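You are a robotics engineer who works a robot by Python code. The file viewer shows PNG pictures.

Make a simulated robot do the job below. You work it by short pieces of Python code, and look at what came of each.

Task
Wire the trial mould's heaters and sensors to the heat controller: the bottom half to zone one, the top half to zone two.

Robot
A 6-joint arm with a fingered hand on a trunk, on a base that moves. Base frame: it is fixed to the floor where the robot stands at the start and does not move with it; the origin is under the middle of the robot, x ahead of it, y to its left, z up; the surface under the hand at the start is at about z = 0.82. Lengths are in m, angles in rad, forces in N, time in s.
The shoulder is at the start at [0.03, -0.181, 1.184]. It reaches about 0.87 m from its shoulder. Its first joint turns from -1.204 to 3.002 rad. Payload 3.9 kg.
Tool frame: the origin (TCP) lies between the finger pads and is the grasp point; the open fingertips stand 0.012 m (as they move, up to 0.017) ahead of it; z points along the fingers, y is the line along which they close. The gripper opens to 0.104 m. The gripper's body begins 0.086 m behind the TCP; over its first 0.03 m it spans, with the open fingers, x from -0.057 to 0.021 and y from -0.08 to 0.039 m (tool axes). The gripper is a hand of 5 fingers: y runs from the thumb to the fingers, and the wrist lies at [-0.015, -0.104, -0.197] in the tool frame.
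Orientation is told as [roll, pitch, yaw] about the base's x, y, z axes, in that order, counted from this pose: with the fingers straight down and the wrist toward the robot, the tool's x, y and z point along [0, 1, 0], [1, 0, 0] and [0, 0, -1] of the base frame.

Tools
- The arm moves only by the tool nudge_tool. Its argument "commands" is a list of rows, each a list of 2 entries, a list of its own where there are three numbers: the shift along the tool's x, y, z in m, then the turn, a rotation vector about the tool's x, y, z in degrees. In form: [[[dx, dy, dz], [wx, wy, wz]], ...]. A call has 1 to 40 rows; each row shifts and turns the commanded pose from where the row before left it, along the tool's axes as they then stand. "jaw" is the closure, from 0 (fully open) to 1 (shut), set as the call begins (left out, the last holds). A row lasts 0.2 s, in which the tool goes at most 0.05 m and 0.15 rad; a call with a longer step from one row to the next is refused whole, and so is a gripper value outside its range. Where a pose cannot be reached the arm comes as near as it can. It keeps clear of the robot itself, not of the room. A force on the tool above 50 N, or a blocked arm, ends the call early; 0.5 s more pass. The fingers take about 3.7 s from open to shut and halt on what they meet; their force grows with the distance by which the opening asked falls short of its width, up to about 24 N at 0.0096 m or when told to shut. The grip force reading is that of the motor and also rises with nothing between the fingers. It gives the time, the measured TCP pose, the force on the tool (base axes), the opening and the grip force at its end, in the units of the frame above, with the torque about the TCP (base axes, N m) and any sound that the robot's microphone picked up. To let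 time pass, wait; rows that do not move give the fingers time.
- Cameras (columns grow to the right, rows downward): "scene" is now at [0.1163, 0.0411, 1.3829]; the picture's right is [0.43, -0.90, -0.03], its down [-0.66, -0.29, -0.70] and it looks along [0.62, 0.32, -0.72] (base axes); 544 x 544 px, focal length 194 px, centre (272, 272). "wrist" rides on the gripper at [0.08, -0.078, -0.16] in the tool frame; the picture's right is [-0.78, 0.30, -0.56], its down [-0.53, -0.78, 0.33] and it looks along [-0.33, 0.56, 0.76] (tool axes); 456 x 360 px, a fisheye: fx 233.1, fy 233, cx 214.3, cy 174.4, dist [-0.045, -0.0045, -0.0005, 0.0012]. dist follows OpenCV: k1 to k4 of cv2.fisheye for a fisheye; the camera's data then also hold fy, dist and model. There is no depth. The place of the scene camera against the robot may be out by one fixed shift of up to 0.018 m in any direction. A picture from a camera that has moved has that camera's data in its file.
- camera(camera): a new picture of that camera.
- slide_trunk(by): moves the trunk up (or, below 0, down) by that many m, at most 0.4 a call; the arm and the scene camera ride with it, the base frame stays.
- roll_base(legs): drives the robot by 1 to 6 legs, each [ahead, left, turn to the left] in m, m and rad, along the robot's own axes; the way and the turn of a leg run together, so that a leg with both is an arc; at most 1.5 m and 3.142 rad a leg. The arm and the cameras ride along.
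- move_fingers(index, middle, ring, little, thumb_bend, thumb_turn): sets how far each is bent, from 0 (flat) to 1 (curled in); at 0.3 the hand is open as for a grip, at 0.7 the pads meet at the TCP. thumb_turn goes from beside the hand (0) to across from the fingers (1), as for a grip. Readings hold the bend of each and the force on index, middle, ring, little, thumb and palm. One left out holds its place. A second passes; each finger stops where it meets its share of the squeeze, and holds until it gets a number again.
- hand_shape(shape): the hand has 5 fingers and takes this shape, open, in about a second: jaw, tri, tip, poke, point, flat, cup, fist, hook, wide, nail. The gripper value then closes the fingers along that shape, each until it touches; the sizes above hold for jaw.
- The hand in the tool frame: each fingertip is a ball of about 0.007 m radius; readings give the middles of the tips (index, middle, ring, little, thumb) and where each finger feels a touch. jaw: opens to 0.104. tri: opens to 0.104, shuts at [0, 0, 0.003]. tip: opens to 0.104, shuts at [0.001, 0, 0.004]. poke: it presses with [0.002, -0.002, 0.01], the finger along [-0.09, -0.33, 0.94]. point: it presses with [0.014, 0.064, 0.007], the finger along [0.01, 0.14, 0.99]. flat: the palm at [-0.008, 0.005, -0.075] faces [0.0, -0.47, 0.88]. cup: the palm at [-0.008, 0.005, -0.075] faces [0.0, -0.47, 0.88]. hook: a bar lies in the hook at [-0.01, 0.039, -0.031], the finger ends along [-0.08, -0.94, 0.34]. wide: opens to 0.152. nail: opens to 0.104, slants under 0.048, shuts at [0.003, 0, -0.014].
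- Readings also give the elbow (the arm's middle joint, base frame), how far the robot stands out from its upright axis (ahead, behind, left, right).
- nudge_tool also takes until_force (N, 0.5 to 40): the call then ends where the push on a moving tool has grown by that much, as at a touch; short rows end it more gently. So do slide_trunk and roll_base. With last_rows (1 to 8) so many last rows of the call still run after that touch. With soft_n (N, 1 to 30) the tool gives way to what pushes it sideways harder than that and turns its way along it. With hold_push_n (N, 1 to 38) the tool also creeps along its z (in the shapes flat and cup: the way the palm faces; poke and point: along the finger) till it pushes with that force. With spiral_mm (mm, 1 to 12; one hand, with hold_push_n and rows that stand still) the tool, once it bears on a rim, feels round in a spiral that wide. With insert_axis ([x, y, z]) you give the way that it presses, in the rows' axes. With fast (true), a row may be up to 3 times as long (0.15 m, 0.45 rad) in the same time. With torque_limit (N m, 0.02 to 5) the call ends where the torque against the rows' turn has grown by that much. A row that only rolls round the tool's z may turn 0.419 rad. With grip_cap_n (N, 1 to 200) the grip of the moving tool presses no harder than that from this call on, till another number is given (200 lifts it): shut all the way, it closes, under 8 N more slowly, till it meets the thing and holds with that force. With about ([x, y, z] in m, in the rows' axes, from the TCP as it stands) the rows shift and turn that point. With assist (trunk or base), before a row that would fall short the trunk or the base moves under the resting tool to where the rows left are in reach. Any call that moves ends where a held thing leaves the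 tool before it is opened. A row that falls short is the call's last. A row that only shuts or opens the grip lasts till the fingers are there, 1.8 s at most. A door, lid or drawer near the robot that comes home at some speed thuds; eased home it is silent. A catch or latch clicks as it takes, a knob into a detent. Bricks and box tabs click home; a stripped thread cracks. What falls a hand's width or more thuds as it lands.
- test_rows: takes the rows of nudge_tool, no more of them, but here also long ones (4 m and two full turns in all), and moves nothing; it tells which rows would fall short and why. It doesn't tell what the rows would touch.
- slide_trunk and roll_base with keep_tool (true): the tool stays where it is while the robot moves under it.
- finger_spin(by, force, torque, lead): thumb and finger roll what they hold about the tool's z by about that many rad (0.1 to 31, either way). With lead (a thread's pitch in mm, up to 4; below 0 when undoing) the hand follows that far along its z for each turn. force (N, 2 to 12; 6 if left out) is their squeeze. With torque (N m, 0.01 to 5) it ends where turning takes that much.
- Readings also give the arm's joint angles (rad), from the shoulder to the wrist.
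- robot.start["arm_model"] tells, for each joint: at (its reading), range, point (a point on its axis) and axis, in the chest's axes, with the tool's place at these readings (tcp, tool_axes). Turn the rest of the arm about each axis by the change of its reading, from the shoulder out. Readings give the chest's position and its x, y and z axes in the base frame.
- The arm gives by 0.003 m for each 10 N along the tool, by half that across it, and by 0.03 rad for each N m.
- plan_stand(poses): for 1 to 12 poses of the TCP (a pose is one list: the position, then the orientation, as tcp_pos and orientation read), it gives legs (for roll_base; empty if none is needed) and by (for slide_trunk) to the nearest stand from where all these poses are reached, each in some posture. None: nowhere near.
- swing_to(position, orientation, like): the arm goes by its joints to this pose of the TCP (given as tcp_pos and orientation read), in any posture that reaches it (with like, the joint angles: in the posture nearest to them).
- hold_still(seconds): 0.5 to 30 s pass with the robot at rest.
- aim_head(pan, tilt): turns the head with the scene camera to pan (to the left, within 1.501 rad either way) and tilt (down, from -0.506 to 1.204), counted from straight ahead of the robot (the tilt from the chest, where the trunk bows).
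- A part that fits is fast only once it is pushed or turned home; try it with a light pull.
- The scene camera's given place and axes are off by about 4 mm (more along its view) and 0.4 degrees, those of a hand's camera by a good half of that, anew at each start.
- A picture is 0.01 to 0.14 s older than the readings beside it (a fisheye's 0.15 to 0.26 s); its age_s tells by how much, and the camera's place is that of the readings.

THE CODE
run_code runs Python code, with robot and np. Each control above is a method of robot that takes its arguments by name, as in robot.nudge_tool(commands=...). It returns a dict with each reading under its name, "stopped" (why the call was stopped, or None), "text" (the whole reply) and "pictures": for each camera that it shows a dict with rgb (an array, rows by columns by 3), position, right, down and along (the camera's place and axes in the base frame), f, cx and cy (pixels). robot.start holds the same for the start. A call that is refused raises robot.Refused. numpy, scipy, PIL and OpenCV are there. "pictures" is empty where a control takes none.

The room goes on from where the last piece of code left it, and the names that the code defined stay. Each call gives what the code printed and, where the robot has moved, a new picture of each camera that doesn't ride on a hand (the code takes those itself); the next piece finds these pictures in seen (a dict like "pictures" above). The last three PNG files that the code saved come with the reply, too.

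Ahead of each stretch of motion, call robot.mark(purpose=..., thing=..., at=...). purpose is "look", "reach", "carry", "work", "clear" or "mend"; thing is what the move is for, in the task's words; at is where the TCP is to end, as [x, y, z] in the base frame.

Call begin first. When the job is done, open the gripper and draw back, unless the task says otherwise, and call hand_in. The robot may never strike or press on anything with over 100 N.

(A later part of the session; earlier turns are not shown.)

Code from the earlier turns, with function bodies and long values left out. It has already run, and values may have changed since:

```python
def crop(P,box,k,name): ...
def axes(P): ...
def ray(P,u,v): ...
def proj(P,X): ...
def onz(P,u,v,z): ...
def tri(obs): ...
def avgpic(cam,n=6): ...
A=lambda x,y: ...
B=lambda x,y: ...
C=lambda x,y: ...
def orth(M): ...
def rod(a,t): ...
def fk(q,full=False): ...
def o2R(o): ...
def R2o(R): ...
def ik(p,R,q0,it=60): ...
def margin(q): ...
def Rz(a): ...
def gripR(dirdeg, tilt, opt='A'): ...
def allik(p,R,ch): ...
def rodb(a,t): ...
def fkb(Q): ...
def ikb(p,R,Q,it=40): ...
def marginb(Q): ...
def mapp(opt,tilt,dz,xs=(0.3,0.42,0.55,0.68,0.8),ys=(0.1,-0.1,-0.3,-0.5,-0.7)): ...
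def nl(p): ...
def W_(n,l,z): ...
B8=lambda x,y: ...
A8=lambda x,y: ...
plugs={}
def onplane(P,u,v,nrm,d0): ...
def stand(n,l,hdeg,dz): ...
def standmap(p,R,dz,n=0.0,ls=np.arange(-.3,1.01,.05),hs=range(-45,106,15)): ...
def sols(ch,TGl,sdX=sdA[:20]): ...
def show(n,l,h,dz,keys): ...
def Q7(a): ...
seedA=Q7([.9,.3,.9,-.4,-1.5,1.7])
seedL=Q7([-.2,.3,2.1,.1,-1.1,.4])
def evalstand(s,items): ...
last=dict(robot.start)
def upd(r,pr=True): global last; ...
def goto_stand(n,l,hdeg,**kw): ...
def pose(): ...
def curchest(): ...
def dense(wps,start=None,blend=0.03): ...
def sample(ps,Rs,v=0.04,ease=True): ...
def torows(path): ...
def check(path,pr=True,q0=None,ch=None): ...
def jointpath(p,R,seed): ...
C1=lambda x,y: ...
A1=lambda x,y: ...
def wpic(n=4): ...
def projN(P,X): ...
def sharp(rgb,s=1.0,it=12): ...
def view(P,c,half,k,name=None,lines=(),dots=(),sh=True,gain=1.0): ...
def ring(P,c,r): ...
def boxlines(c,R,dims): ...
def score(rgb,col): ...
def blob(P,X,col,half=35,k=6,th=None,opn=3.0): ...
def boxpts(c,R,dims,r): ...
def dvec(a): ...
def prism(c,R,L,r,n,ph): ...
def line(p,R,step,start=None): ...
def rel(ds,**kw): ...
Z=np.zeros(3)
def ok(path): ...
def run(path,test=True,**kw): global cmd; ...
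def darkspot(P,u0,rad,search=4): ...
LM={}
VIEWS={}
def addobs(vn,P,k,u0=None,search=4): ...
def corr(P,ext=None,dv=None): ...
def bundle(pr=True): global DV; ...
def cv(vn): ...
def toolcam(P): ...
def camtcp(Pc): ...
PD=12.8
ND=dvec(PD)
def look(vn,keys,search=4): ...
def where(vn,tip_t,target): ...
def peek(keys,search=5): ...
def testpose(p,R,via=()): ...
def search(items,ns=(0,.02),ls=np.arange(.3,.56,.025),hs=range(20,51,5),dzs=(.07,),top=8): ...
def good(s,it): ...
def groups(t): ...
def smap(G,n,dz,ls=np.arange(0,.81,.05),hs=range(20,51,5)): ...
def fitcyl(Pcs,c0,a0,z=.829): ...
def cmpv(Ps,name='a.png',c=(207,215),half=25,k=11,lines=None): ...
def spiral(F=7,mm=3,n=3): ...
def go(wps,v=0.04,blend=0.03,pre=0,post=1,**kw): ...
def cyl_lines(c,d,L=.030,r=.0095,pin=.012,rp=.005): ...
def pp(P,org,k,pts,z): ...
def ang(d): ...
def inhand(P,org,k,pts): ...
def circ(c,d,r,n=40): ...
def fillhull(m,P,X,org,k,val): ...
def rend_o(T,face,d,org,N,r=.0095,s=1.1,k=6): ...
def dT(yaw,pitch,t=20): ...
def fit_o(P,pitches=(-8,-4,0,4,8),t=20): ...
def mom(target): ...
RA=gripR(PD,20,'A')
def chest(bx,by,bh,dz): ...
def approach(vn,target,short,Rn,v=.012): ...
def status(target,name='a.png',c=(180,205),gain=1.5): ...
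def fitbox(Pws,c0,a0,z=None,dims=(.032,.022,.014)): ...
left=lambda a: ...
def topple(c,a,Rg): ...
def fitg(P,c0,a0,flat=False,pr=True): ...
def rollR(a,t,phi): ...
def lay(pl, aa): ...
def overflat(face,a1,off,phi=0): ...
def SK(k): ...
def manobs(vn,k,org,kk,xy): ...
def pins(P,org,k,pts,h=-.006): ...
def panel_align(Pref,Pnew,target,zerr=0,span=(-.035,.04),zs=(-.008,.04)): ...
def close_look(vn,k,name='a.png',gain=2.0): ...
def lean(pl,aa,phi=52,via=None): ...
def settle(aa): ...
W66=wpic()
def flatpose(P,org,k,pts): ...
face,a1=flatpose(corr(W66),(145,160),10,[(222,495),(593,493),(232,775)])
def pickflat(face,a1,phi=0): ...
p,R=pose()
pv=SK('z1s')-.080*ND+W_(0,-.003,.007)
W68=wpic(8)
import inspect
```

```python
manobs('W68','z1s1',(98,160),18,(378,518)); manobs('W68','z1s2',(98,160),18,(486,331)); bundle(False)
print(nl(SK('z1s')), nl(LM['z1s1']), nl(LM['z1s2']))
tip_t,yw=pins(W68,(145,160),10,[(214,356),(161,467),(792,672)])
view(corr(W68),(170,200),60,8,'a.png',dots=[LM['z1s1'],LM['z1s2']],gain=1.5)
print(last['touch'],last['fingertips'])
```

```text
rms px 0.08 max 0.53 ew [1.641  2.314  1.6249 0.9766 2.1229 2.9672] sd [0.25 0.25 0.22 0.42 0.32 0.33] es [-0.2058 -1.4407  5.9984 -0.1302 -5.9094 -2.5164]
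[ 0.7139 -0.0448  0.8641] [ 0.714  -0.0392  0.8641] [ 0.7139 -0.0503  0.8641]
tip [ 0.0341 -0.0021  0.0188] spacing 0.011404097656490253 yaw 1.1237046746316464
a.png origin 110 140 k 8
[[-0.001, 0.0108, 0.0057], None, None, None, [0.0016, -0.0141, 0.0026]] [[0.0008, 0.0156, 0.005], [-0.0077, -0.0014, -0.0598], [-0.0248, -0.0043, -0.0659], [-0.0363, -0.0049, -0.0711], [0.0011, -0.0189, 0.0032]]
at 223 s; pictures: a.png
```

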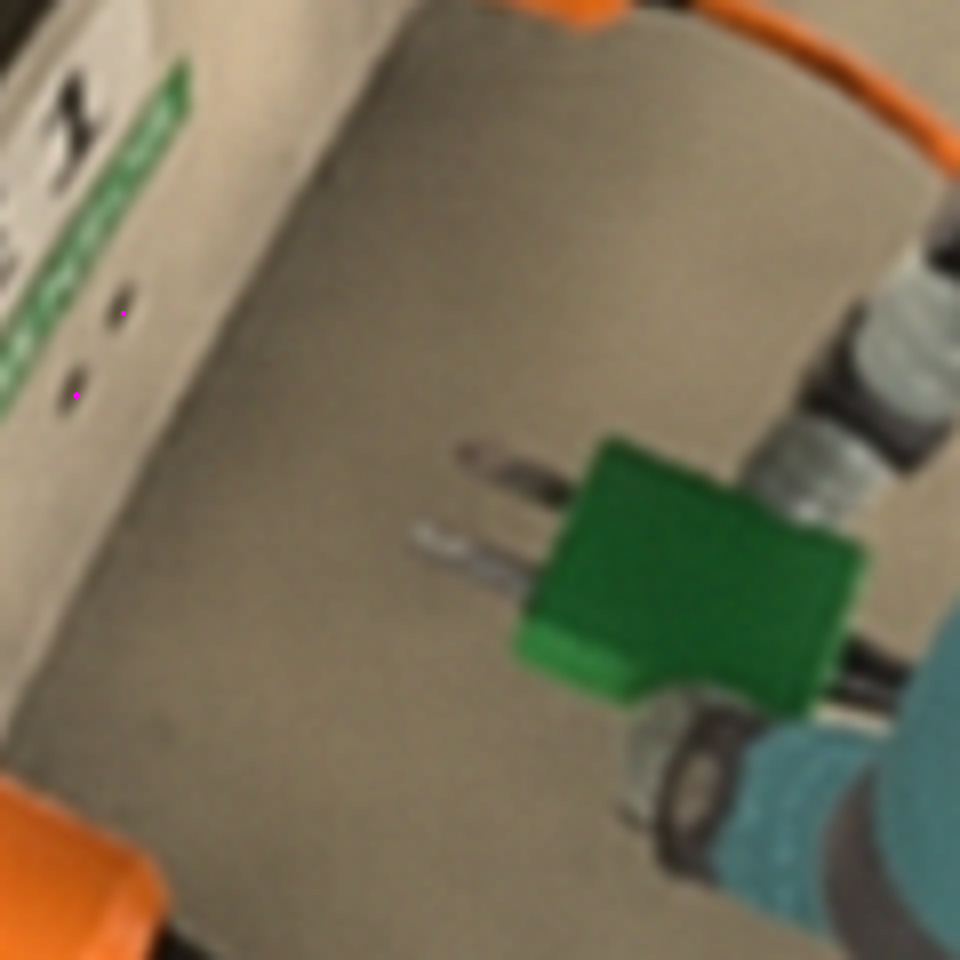

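```python
robot.mark(purpose='carry',thing='bottom sensor lead plug to zone 1 sensor socket',at=(SK('z1s')-.007*ND-RA@tip_t).tolist())
approach('W68',SK('z1s'),.007,gripR(PD+yw,20,'A'))
W69,e=close_look('W68','z1s')
```

```text
rows 7 worst e 0.0002 margin 0.77 maxdq 0.06 end q [ 0.02  0.81  1.14  0.09 -1.19  2.09]
t 224.7 stop None tcp nl [ 0.6711 -0.0459  0.8704] ori [0.353, 0.003, -1.332] F(nlz) [-0.4  0.6  0.1] w 0.0157 gf 11.1
 err mm [1.9 1.3 0.6] deg [ 0.17 -0.22 -0.24] q [0.003, 0.819, 0.0, 1.162, 0.099, -1.196, 2.112] ff [11.8, 0.1, 0.1, 0.0, 12.0, 0.1] meanF [-0.2  0.2 -0. ]
align [-0.9682  0.0009 -0.0003]
cam [-6.7  0.3 -1.9] read [-4.3  1.1  0.5] aligned [-5.8  0.  -0.7]
a.png origin 140 170 k 14
at 225 s; pictures: scene, a.png
```

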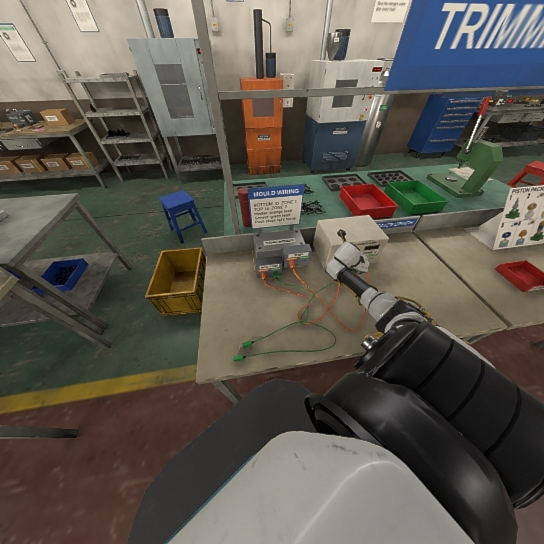

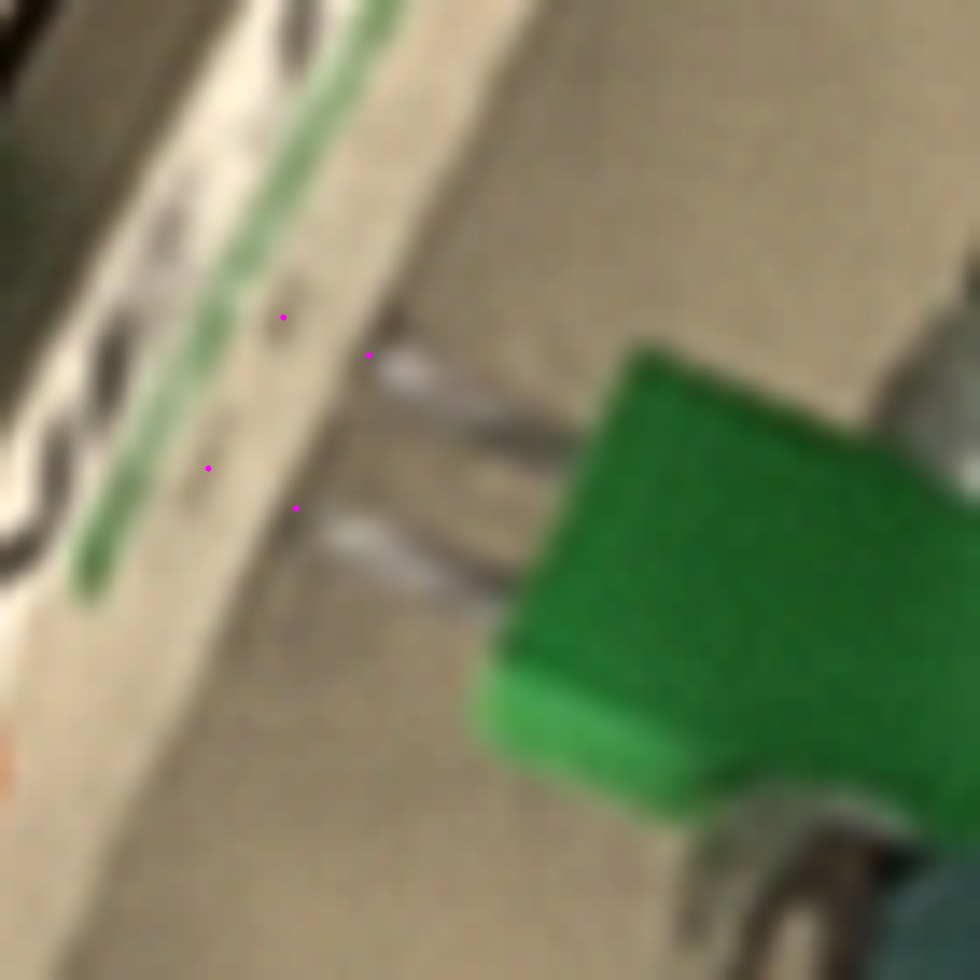

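```python
robot.mark(purpose='work',thing='push sensor plug into zone 1 sensor socket',at=(pose()[0]+.02*ND).tolist())
r=rel([W_(0,0,.0013)]+[.0015*ND]*12+[Z],until_force=4)
P=status(SK('z1s'))
```

```text
t 227.8 stop stopped in row 13: the force on the tool changed by as much as was asked; the commanded pose now lies on the row's line, as far along as the tool got tcp nl [ 0.6815 -0.0478  0.8719] ori [0.353, 0.003, -1.332] F(nlz) [-3.4 -0.4 -0.6] w 0.0144 gf 22.8
 err mm [-7.6 -1.6  0.2] deg [0. 0. 0.] q [0.079, 0.799, 0.0, 1.091, 0.075, -1.18, 2.066] ff [23.2, 0.1, 0.0, 0.0, 23.2, 0.0] 
 !! stopped in row 13: the force on the tool changed by as much as was asked; the commanded pose now lies on the row's line, as far along as the tool got
tip-socket cam [ 5.3 -1.2  1.7] read [ 6.  -0.8  2. ] [[0.0011, 0.013, 0.0047], None, None, None, [0.0001, -0.0137, 0.003]] [-0.03, 0.01, -0.03]
a.png origin 140 165 k 13
at 228 s; pictures: scene, a.png
```

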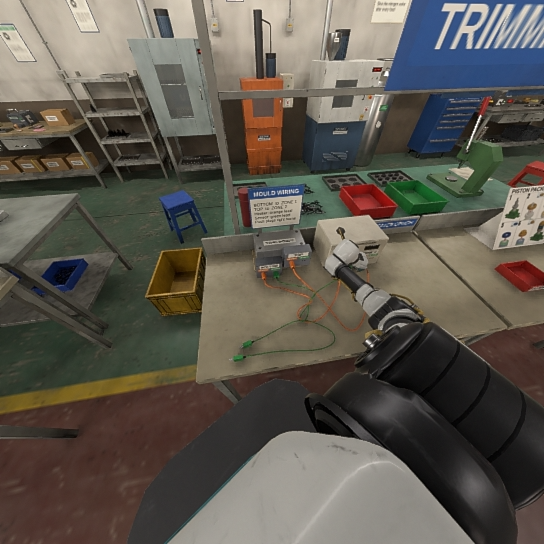

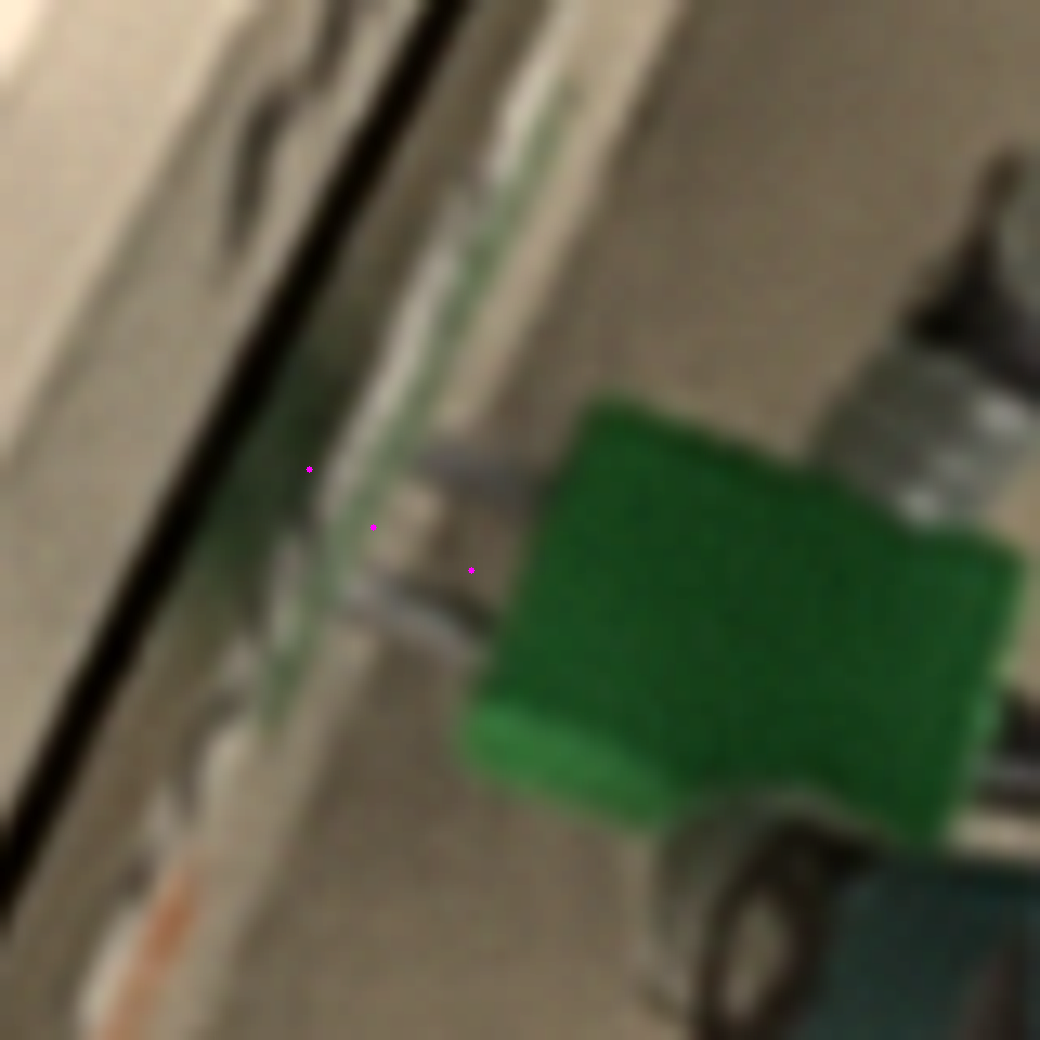

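```python
r=rel([W_(.002,-.0005,-.0003)]*2+[W_(.002,0,0)]*2+[Z],until_force=10)
P=status(SK('z1s'))
```

```text
t 229.0 stop None tcp nl [ 0.6863 -0.0482  0.8717] ori [0.351, 0.001, -1.333] F(nlz) [-9.1  2.7  0.7] w 0.0137 gf 23.5
 err mm [-3.2  0.6  0.4] deg [-0.11  0.11 -0.06] q [0.122, 0.785, 0.0, 1.038, 0.061, -1.162, 2.04] ff [22.4, 0.0, 0.0, 0.0, 25.6, 0.0] 
tip-socket cam [11.5 -2.7 -0.1] read [10.8 -1.3  1.7] [[0.0001, 0.01, 0.0049], None, None, None, [-0.002, -0.0129, 0.0029]] [0.03, 0.02, 0.03]
a.png origin 140 165 k 13
at 229 s; pictures: scene, a.png
```

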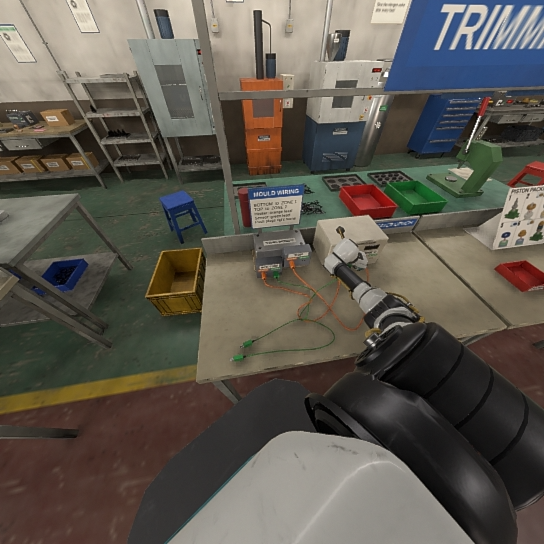

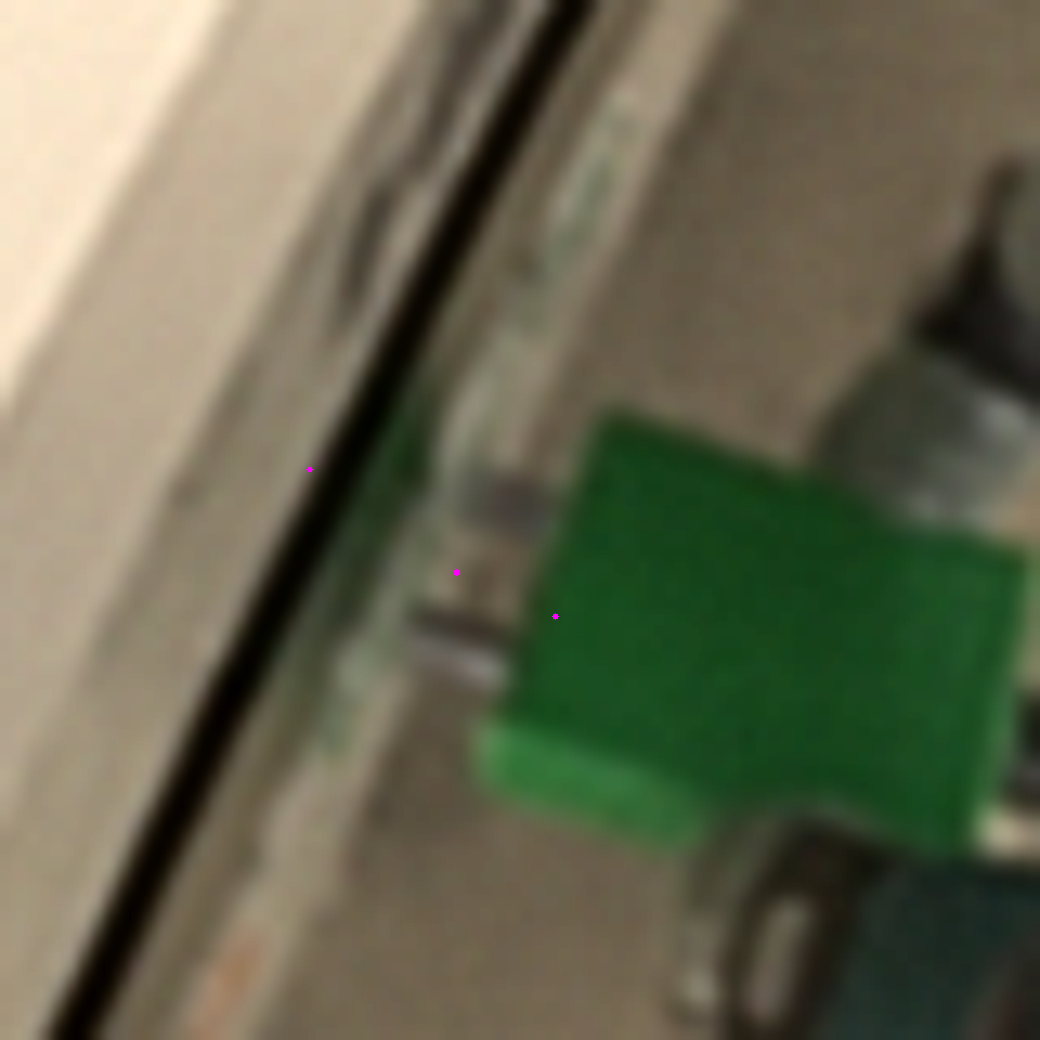

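```python
r=rel([W_(.002,.0008,0)]*2+[W_(.002,.0005,0)]*4+[Z,Z],until_force=16)
print(r['text'][-600:])
P=status(SK('z1s'))
```

```text
t 230.8 stop None tcp nl [ 0.696  -0.0465  0.8713] ori [0.343, -0.001, -1.338] F(nlz) [-16.1   0.1   2.5] w 0.0138 gf 23.6
 err mm [-2.3 -1.8 -0.4] deg [-0.11  0.46 -0.29] q [0.199, 0.761, 0.0, 0.958, 0.026, -1.148, 2.004] ff [24.1, 0.0, 0.1, 0.0, 25.3, 0.0] meanF [-15.5   0.4   2. ]
 !! heard: snap
8, -0.0647], [-0.0363, -0.0049, -0.0711], [-0.0049, -0.0183, 0.002]]
touch: [[0.0002, 0.0119, 0.0033], -, -, -, [-0.0052, -0.0125, 0.0022]]
joint angles: [0.199, 0.761, 0.0, 0.958, 0.026, -1.148, 2.004]
elbow: [0.2799, 0.1776, 1.1111]
joints allow a turn about the tool's z of: [0.524, -1.222]
trunk travel left (down, up): [-0.44, 0.017]
robot x, y, heading: [-0.0535, 0.4311, 0.715]
stands out: [0.383, 0.316, 0.284, 0.761]
chest position: [-0.0763, 0.4099, 1.3371]
chest axes: [[0.756, 0.6546, 0.0011], [-0.6546, 0.7559, 0.0026], [0.0009, -0.0027, 1.0]]
head pan, tilt: [-0.658, 0.848]
heard: snap
tip-socket cam [18.6 -1.7  2.3] read [20.5  0.3  1. ] [[0.0002, 0.0119, 0.0033], None, None, None, [-0.0052, -0.0125, 0.0022]] [0.01, 0.06, -0.08]
a.png origin 140 165 k 13
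at 231 s; pictures: scene, a.png
```

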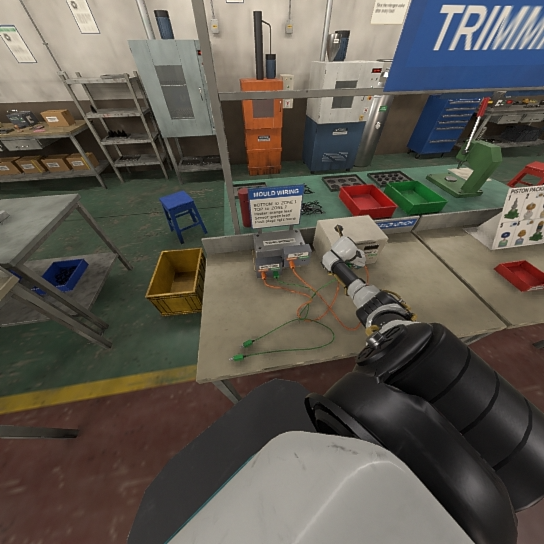

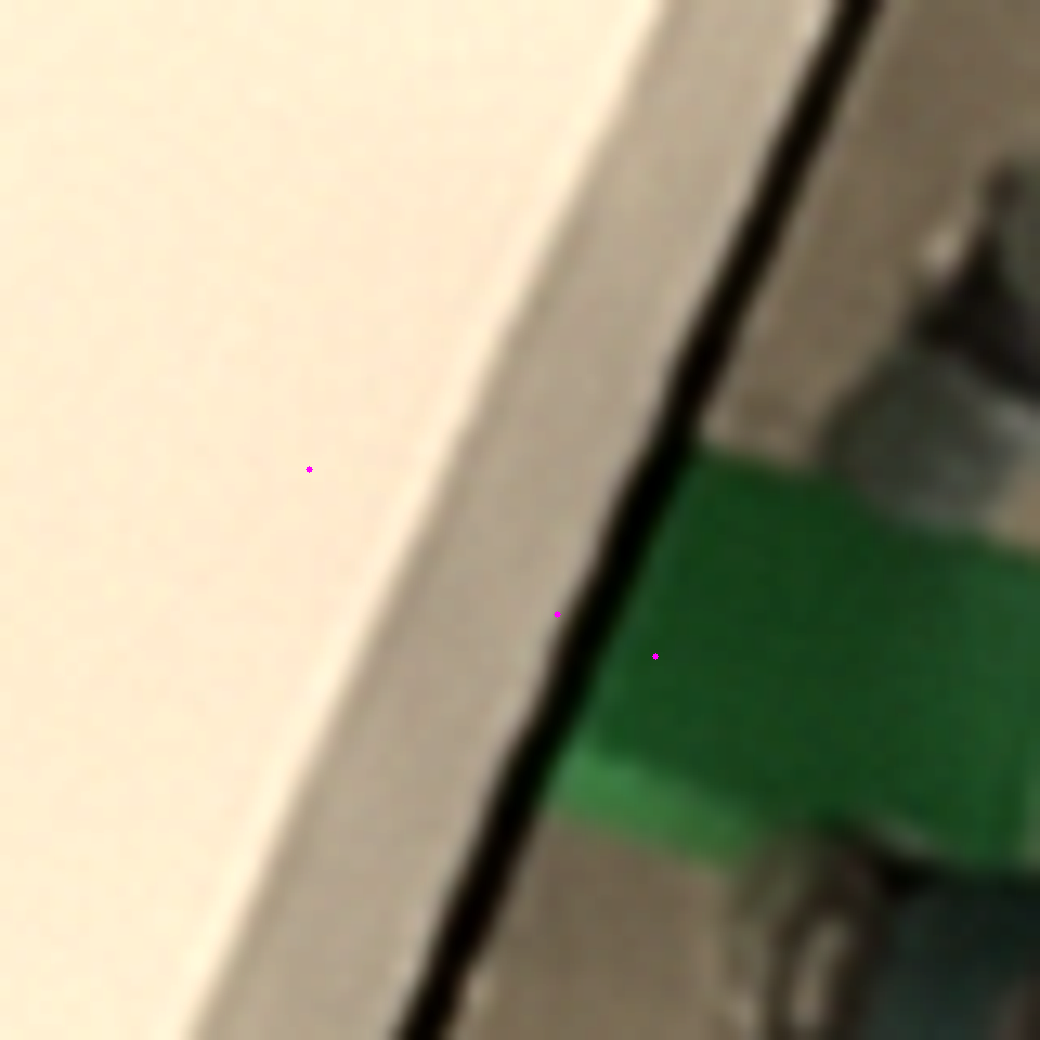

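```python
robot.mark(purpose='work',thing='light pull on zone 1 sensor plug',at=(pose()[0]-.011*ND).tolist())
r=rel([W_(-.0035,-.0005,0)]*3+[W_(-.001,0,0),Z,Z,Z])
P=status(SK('z1s'))
```

```text
t 232.7 stop None tcp nl [ 0.6906 -0.0462  0.872 ] ori [0.351, 0.0, -1.333] F(nlz) [-2.6 -2.1 -1.7] w 0.0153 gf 19.4
 err mm [6.1 1.8 0.7] deg [ 0.06 -0.46  0.29] q [0.136, 0.778, 0.0, 1.031, 0.051, -1.164, 2.039] ff [18.9, 0.0, 0.0, 0.0, 17.3, 0.1] meanF [-1.  -0.7 -0.4]
tip-socket cam [14.9  0.1 -0.6] read [15.1  0.8  2. ] [[0.0051, 0.0103, 0.0053], None, None, None, [0.0021, -0.0144, 0.0027]] [0.03, 0.03, -0.09]
a.png origin 140 165 k 13
at 233 s; pictures: scene, a.png
```

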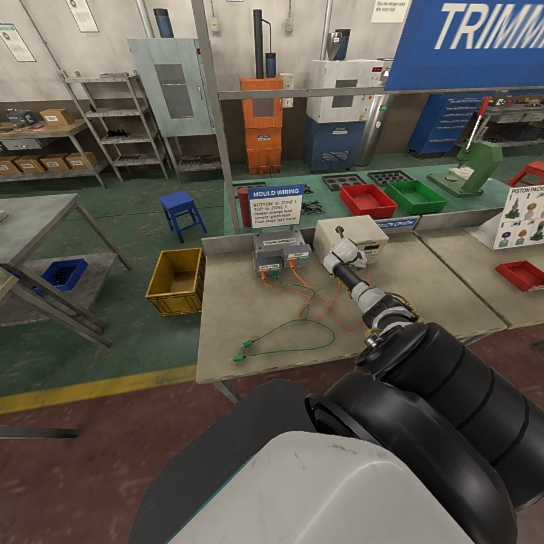

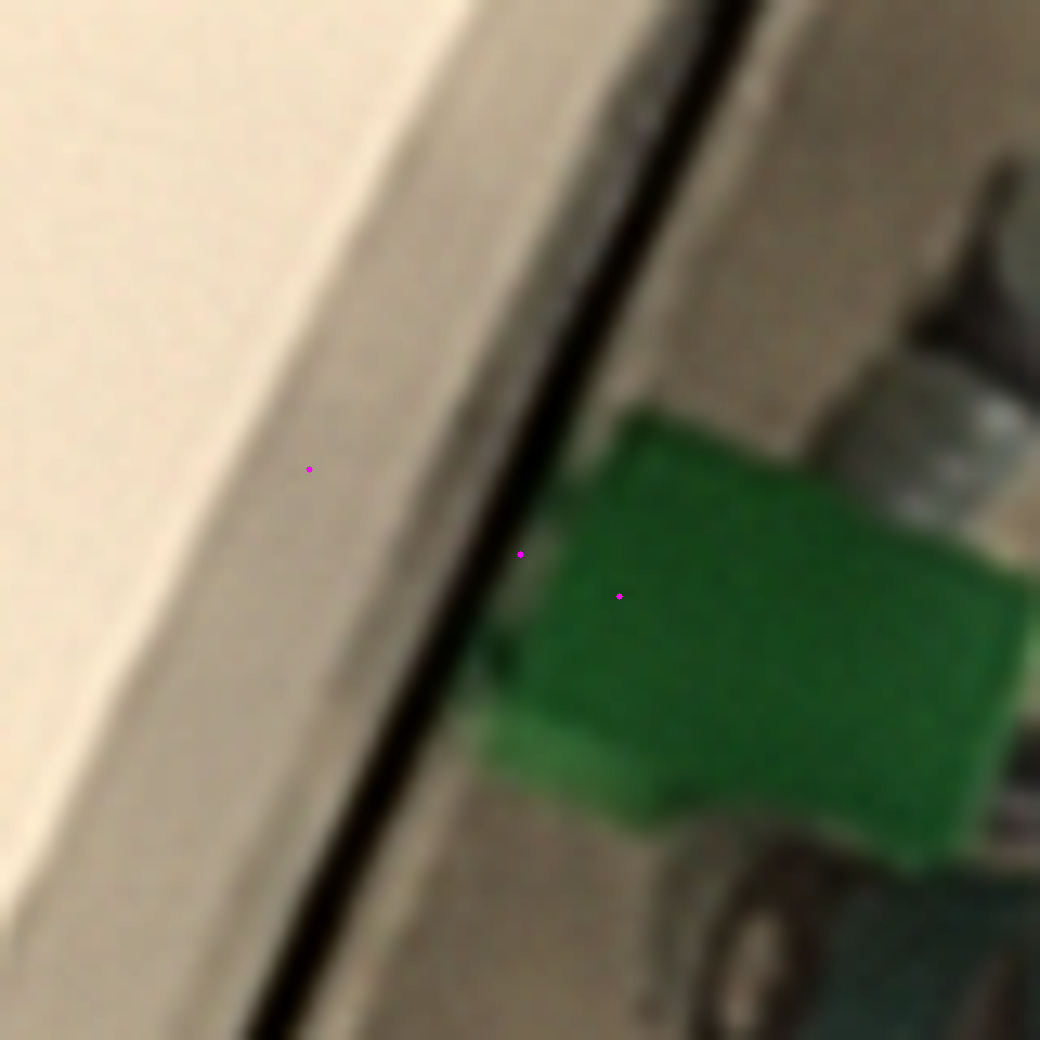

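```python
r=rel([W_(-.0018,-.0005,-.0003)]*2+[Z,Z,Z])
P=status(SK('z1s'))
```

```text
t 234.1 stop None tcp nl [ 0.6931 -0.047   0.871 ] ori [0.355, 0.002, -1.328] F(nlz) [ 4.4  1.4 -0.5] w 0.0149 gf 23.3
 err mm [ 6.1  0.2 -0.4] deg [ 0.12 -0.23  0.29] q [0.12, 0.785, 0.0, 1.047, 0.058, -1.161, 2.046] ff [22.4, 0.0, 0.0, 0.0, 23.6, 0.0] meanF [ 3.9  1.1 -0.6]
tip-socket cam [16.3  0.5  1.9] read [17.6  0.2  1.1] [[0.0015, 0.0102, 0.0035], None, None, None, [-0.0006, -0.0147, 0.0031]] [0.0, -0.02, 0.03]
a.png origin 140 165 k 13
at 234 s; pictures: scene, a.png
```

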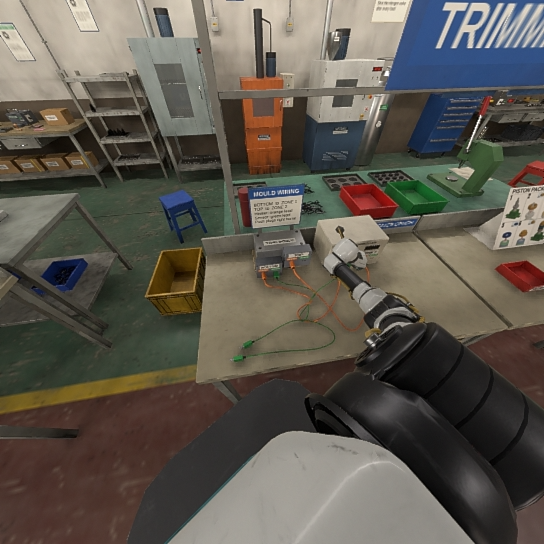

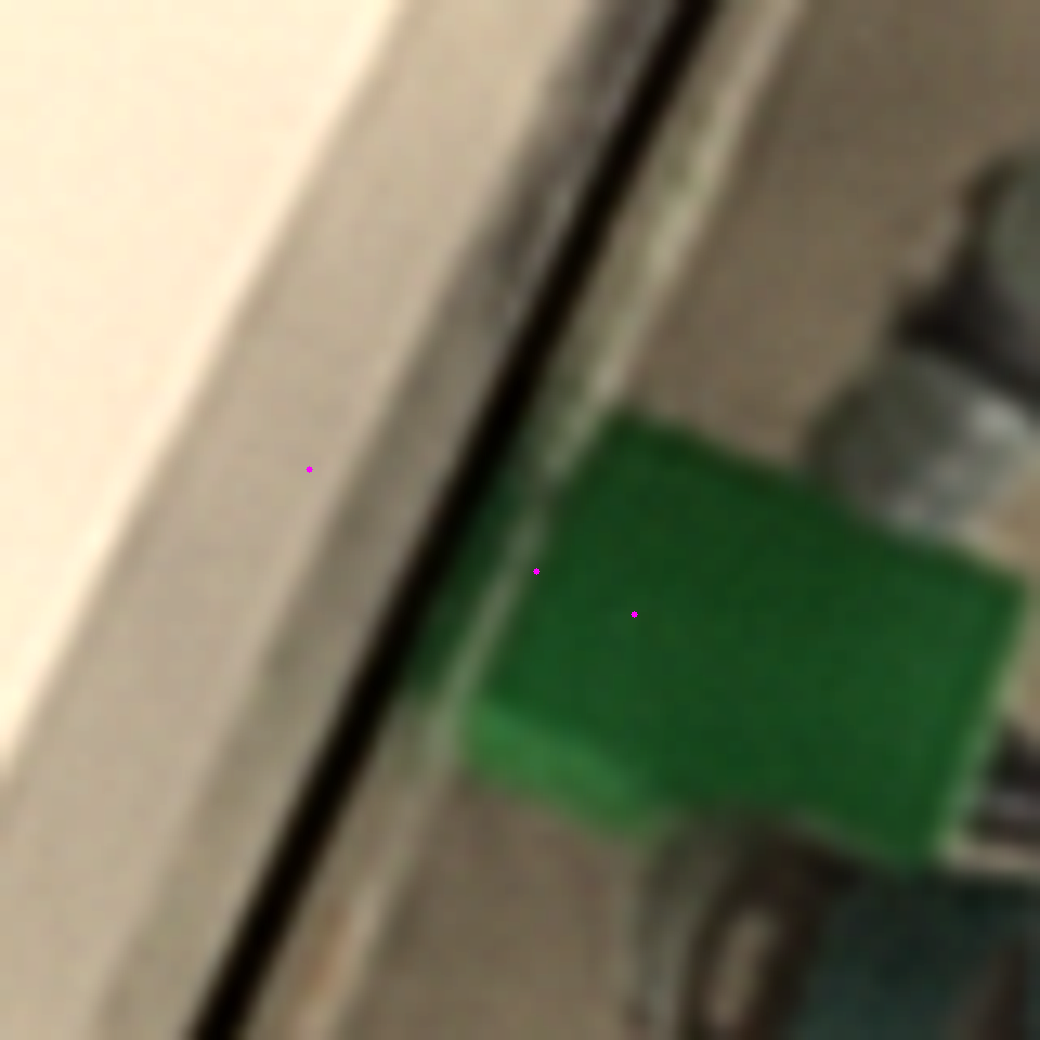

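```python
p,R=pose()
robot.mark(purpose='clear',thing='zone 1 sensor plug',at=(p-.03*ND+[0,0,.05]).tolist())
rel([.002*ND,Z],jaw=.68)
p,R=pose()
go([(p-.018*ND+[0,0,.042],R),(p-.07*ND+[0,0,.07],R)],v=.05,blend=.015,post=1)
P=wpic(); view(corr(P),(170,200),100,5,'a.png',gain=1.3)
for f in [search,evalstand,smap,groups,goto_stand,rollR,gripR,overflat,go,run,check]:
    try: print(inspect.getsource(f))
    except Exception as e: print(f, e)
print(plugs)
```

```text
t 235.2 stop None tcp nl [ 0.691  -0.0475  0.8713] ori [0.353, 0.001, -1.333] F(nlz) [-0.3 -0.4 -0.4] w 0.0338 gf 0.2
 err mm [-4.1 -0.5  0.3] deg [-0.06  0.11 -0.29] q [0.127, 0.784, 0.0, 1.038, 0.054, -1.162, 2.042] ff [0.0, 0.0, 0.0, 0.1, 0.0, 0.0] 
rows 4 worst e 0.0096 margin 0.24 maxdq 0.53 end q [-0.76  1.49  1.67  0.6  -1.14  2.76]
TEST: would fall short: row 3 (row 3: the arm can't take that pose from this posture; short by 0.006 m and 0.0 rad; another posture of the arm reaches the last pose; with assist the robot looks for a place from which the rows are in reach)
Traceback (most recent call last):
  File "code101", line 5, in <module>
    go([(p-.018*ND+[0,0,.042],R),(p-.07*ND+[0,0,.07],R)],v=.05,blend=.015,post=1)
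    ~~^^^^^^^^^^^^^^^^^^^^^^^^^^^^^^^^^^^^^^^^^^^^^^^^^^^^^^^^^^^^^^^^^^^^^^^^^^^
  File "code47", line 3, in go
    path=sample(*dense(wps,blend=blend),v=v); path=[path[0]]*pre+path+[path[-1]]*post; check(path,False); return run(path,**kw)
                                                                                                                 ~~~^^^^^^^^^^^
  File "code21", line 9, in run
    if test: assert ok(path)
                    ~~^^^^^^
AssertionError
at 235 s; pictures: scene
```

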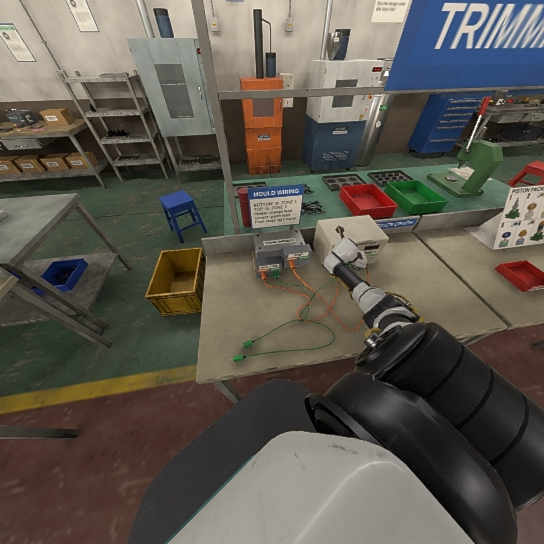

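```python
print(plugs, seedA, seedL)
S=avgpic('scene') if 'avgpic' in globals() else None
view(S,(290,310),90,6,'a.png',gain=1.2)
view(S,(243,351),20,24,'b.png',gain=1.2)
```

```text
{'o2a': (array([0.4809, 0.3185, 0.83  ]), np.float64(-88.2867598429551)), 'o2b': (array([0.4389, 0.3172, 0.83  ]), np.float64(-86.39480024001317)), 'o1a': (array([0.4156, 0.1471, 0.83  ]), np.float64(123.1551904382243)), 'o1b': (array([0.3813, 0.1244, 0.83  ]), np.float64(122.45337590944213)), 'g1a': (array([0.2827, 0.5763, 0.83  ]), np.float64(103.43688212887338)), 'g1b': (array([0.243 , 0.5677, 0.83  ]), np.float64(103.21826782600873)), 'g2a': (array([0.582 , 0.6207, 0.83  ]), np.float64(40.31666918089727)), 'g2b': (array([0.6071, 0.5894, 0.83  ]), np.float64(40.125781485344945))} [ 0.9  0.3  0.   0.9 -0.4 -1.5  1.7] [-0.2  0.3  0.   2.1  0.1 -1.1  0.4]
a.png origin 200 220 k 6
b.png origin 223 331 k 24
at 235 s; pictures: a.png, b.png
```

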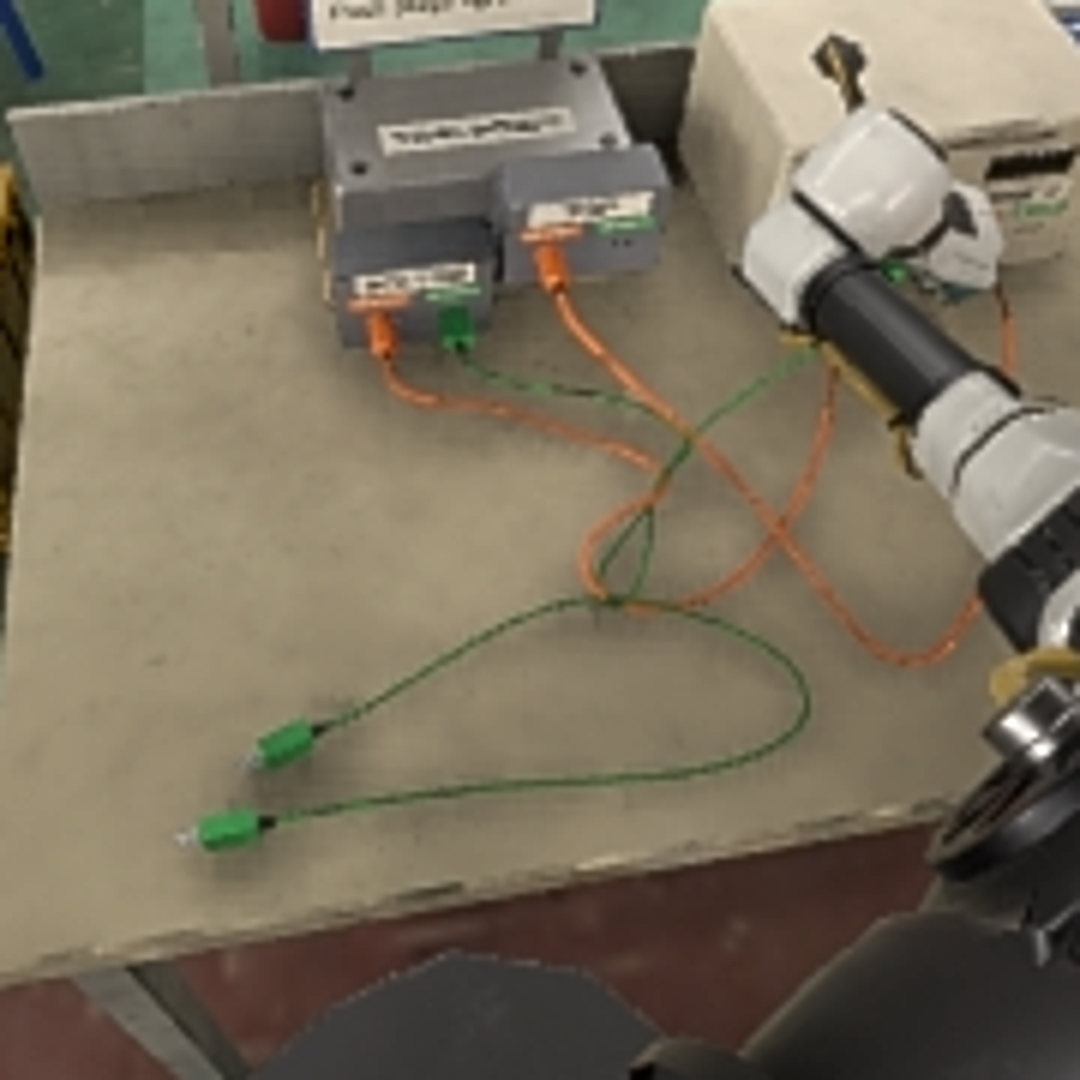

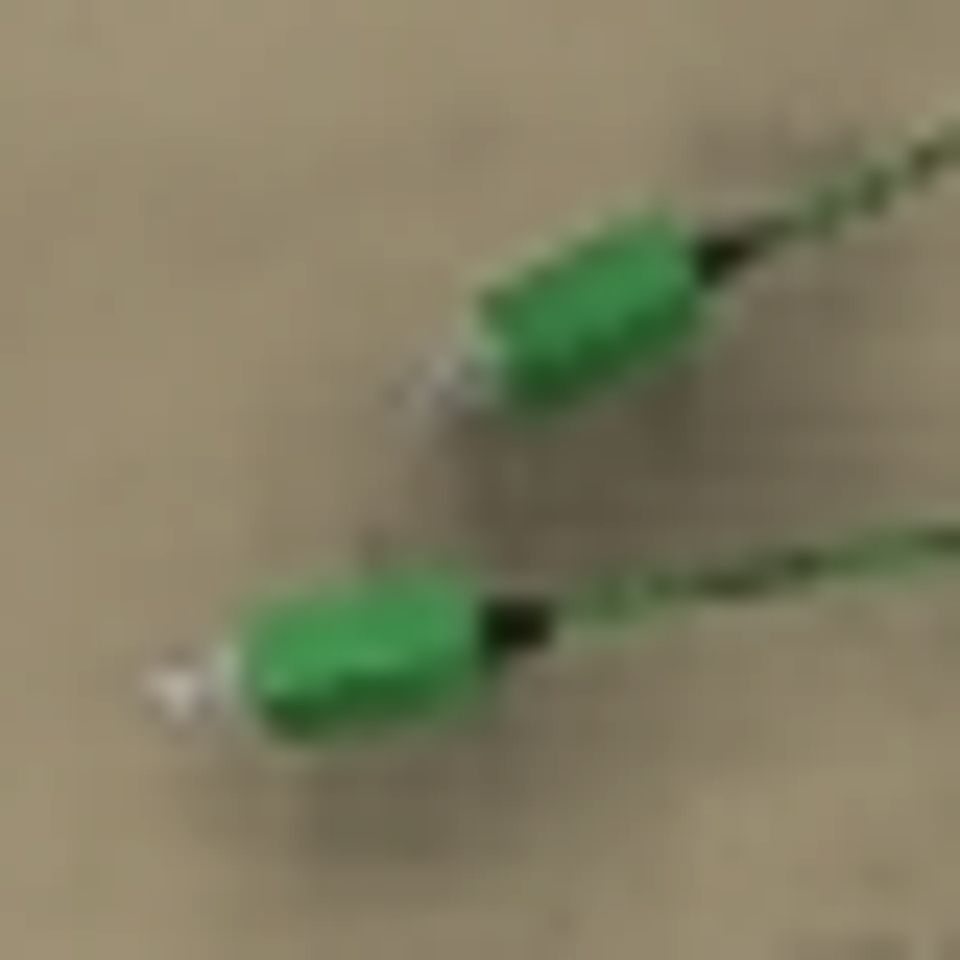

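```python
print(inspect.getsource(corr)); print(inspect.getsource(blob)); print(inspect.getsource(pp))
Sc=corr(S)
A_=pp(Sc,(223,331),24,[(590,310),(365,650),(410,395),(760,235),(150,690),(555,620)],.832)
print([np.round(nl(a),4) for a in A_]); print(ang(A_[2]-A_[3]),ang(A_[4]-A_[5]))
for c0,a0 in ((A_[0],ang(A_[2]-A_[3])),(A_[1],ang(A_[4]-A_[5]))):
    for fl in (False,True):
        try: fitg(Sc,c0,a0,fl)
        except Exception as e: print(e)
cord=pp(Sc,(200,220),6,[(325,728),(400,688),(500,630),(570,602),(650,602),(730,625),(795,670),(806,715),(770,750),(680,773),(560,783),(420,797),(275,822)],.822)
print(np.round([nl(c) for c in cord],3), np.linalg.norm(np.diff(cord,axis=0),axis=1).sum())
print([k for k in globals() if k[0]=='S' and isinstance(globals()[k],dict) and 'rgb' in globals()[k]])
```

```text
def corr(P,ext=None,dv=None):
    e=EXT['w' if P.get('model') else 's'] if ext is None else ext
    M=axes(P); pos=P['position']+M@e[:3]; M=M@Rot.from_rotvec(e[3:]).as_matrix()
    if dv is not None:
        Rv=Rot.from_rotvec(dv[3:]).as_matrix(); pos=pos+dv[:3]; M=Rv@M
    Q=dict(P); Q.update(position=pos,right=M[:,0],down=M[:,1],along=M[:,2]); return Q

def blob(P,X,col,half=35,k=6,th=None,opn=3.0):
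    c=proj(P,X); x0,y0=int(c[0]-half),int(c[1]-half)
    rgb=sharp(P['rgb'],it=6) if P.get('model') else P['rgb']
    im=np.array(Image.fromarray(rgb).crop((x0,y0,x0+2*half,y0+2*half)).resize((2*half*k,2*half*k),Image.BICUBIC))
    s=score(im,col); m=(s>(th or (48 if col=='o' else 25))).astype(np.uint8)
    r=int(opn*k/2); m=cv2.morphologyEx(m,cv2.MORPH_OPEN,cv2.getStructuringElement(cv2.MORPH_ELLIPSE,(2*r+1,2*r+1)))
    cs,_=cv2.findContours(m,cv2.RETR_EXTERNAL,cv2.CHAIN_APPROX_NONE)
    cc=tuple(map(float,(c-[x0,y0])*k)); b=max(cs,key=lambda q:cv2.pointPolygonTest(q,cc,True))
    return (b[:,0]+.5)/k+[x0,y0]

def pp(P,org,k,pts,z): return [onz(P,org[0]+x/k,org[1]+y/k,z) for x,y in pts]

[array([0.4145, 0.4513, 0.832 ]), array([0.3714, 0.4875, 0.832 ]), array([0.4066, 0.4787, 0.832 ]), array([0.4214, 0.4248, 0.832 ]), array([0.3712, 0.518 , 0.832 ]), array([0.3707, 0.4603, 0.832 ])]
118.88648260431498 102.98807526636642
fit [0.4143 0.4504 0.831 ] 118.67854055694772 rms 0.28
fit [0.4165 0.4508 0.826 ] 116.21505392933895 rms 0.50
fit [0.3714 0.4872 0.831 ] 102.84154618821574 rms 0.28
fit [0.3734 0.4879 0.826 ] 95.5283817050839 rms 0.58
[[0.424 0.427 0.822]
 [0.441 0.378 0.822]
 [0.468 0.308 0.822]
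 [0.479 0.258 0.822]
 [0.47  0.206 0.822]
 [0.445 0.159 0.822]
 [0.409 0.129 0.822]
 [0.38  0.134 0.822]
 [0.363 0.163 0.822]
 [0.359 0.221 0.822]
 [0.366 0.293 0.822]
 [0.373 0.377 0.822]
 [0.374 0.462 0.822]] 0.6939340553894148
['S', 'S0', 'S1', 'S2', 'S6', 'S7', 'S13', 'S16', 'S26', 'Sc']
at 235 s; pictures: none, as the robot has not moved
```

```python
plugs['g1a']=(W_(.4143,.4504,.831),118.7); plugs['g1b']=(W_(.3714,.4872,.831),102.8)
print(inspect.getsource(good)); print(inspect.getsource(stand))
print([ (j['range']) for j in robot.start['arm_model']['joints']] if 'joints' in robot.start['arm_model'] else robot.start['arm_model'])
def pk(k,t=20,phi=0,opt='A',seed=None):
    c,a=plugs[k]; R=rollR(a,t,phi) if opt=='A' else rollR(a+180,t,phi)
    return [(np.r_[c[:2],.84+h],R,seedL if seed is None else seed) for h in (0,.04)]
G={'g1a':pk('g1a'),'g1b':pk('g1b'),'g1a52':pk('g1a',20,52)[:1],'g1b52':pk('g1b',20,52)[:1],
   'ts':[(SK('ts')-d*ND+[0,0,.007],RA,seedA) for d in (.015,.08)],'z2s':[(SK('z2s')-d*ND+[0,0,.007],RA,seedA) for d in (.015,.08)],
   'ts90':[(SK('ts')-d*ND,rollR(PD,35,90),seedA) for d in (.015,.08)]}
for n in (-.08,-.03,.045):
    for dz in (.07,.15): smap(G,n,dz,hs=range(0,61,10))
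```

```text
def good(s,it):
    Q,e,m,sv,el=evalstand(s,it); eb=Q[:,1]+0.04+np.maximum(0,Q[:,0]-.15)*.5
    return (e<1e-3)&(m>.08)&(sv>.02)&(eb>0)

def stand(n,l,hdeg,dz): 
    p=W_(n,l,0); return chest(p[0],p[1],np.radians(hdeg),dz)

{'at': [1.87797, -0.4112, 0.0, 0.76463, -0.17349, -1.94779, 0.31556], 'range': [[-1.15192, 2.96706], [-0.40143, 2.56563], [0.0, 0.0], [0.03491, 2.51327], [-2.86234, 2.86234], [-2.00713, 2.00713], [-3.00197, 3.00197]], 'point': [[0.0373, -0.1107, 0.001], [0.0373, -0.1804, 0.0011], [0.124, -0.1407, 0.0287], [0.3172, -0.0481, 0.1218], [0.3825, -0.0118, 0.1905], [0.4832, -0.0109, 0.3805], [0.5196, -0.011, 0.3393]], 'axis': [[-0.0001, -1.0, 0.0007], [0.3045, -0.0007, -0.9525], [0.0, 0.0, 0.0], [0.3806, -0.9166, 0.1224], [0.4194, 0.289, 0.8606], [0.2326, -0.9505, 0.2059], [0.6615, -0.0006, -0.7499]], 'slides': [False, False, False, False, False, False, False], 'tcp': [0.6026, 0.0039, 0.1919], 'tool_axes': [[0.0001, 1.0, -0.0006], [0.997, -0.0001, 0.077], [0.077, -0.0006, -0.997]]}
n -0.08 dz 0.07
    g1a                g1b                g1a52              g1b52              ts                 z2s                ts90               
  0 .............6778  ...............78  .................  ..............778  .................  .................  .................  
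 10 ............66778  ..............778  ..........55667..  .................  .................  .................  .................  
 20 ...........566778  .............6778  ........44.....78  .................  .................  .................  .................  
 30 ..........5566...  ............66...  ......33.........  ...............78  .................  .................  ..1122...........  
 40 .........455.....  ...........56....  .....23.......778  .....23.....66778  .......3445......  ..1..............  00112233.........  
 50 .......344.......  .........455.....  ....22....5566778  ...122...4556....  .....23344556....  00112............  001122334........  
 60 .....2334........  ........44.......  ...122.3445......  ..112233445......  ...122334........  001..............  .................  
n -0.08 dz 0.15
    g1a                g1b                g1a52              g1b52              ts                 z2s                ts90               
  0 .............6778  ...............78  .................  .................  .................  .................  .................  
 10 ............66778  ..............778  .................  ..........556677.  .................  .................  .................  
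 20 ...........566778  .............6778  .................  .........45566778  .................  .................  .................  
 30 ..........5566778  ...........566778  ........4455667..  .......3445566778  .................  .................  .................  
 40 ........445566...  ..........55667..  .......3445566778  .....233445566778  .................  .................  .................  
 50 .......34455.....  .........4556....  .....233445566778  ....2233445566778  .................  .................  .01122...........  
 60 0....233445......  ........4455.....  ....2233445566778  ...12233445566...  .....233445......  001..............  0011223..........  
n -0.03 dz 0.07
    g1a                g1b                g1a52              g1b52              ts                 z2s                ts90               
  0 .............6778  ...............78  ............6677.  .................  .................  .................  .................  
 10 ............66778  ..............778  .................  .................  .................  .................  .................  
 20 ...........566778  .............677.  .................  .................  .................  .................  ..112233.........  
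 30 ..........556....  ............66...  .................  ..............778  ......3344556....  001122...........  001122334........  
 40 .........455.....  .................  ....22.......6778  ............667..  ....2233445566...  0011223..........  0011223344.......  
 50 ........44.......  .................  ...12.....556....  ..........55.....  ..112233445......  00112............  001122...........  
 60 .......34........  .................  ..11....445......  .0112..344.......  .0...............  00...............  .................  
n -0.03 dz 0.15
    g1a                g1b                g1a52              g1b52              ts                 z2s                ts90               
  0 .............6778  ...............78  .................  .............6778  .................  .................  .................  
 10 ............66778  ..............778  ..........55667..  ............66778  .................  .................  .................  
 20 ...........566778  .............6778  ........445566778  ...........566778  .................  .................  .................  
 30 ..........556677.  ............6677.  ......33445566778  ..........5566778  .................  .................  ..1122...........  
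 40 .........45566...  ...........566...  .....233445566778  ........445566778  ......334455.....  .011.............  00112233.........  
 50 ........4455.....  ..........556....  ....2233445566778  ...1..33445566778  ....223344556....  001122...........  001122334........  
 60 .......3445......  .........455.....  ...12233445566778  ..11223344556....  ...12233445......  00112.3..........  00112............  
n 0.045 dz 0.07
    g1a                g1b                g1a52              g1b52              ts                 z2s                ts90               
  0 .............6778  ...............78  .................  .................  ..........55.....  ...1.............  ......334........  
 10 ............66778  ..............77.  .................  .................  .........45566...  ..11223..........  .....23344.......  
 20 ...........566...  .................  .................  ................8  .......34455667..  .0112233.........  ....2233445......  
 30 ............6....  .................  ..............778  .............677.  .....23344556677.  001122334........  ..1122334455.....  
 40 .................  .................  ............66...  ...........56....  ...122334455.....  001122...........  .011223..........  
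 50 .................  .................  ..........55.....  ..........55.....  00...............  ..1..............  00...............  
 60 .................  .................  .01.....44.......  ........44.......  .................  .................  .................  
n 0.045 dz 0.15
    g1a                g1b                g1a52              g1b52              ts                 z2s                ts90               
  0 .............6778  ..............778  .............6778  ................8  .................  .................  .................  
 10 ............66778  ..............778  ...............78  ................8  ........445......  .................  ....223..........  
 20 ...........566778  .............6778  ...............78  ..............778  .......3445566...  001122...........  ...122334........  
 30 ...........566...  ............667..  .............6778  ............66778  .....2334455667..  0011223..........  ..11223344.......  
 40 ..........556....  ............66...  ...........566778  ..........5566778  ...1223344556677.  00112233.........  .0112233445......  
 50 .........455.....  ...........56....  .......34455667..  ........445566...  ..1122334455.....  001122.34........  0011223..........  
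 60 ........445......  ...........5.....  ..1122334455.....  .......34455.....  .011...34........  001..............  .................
at 235 s; pictures: none, as the robot has not moved
```

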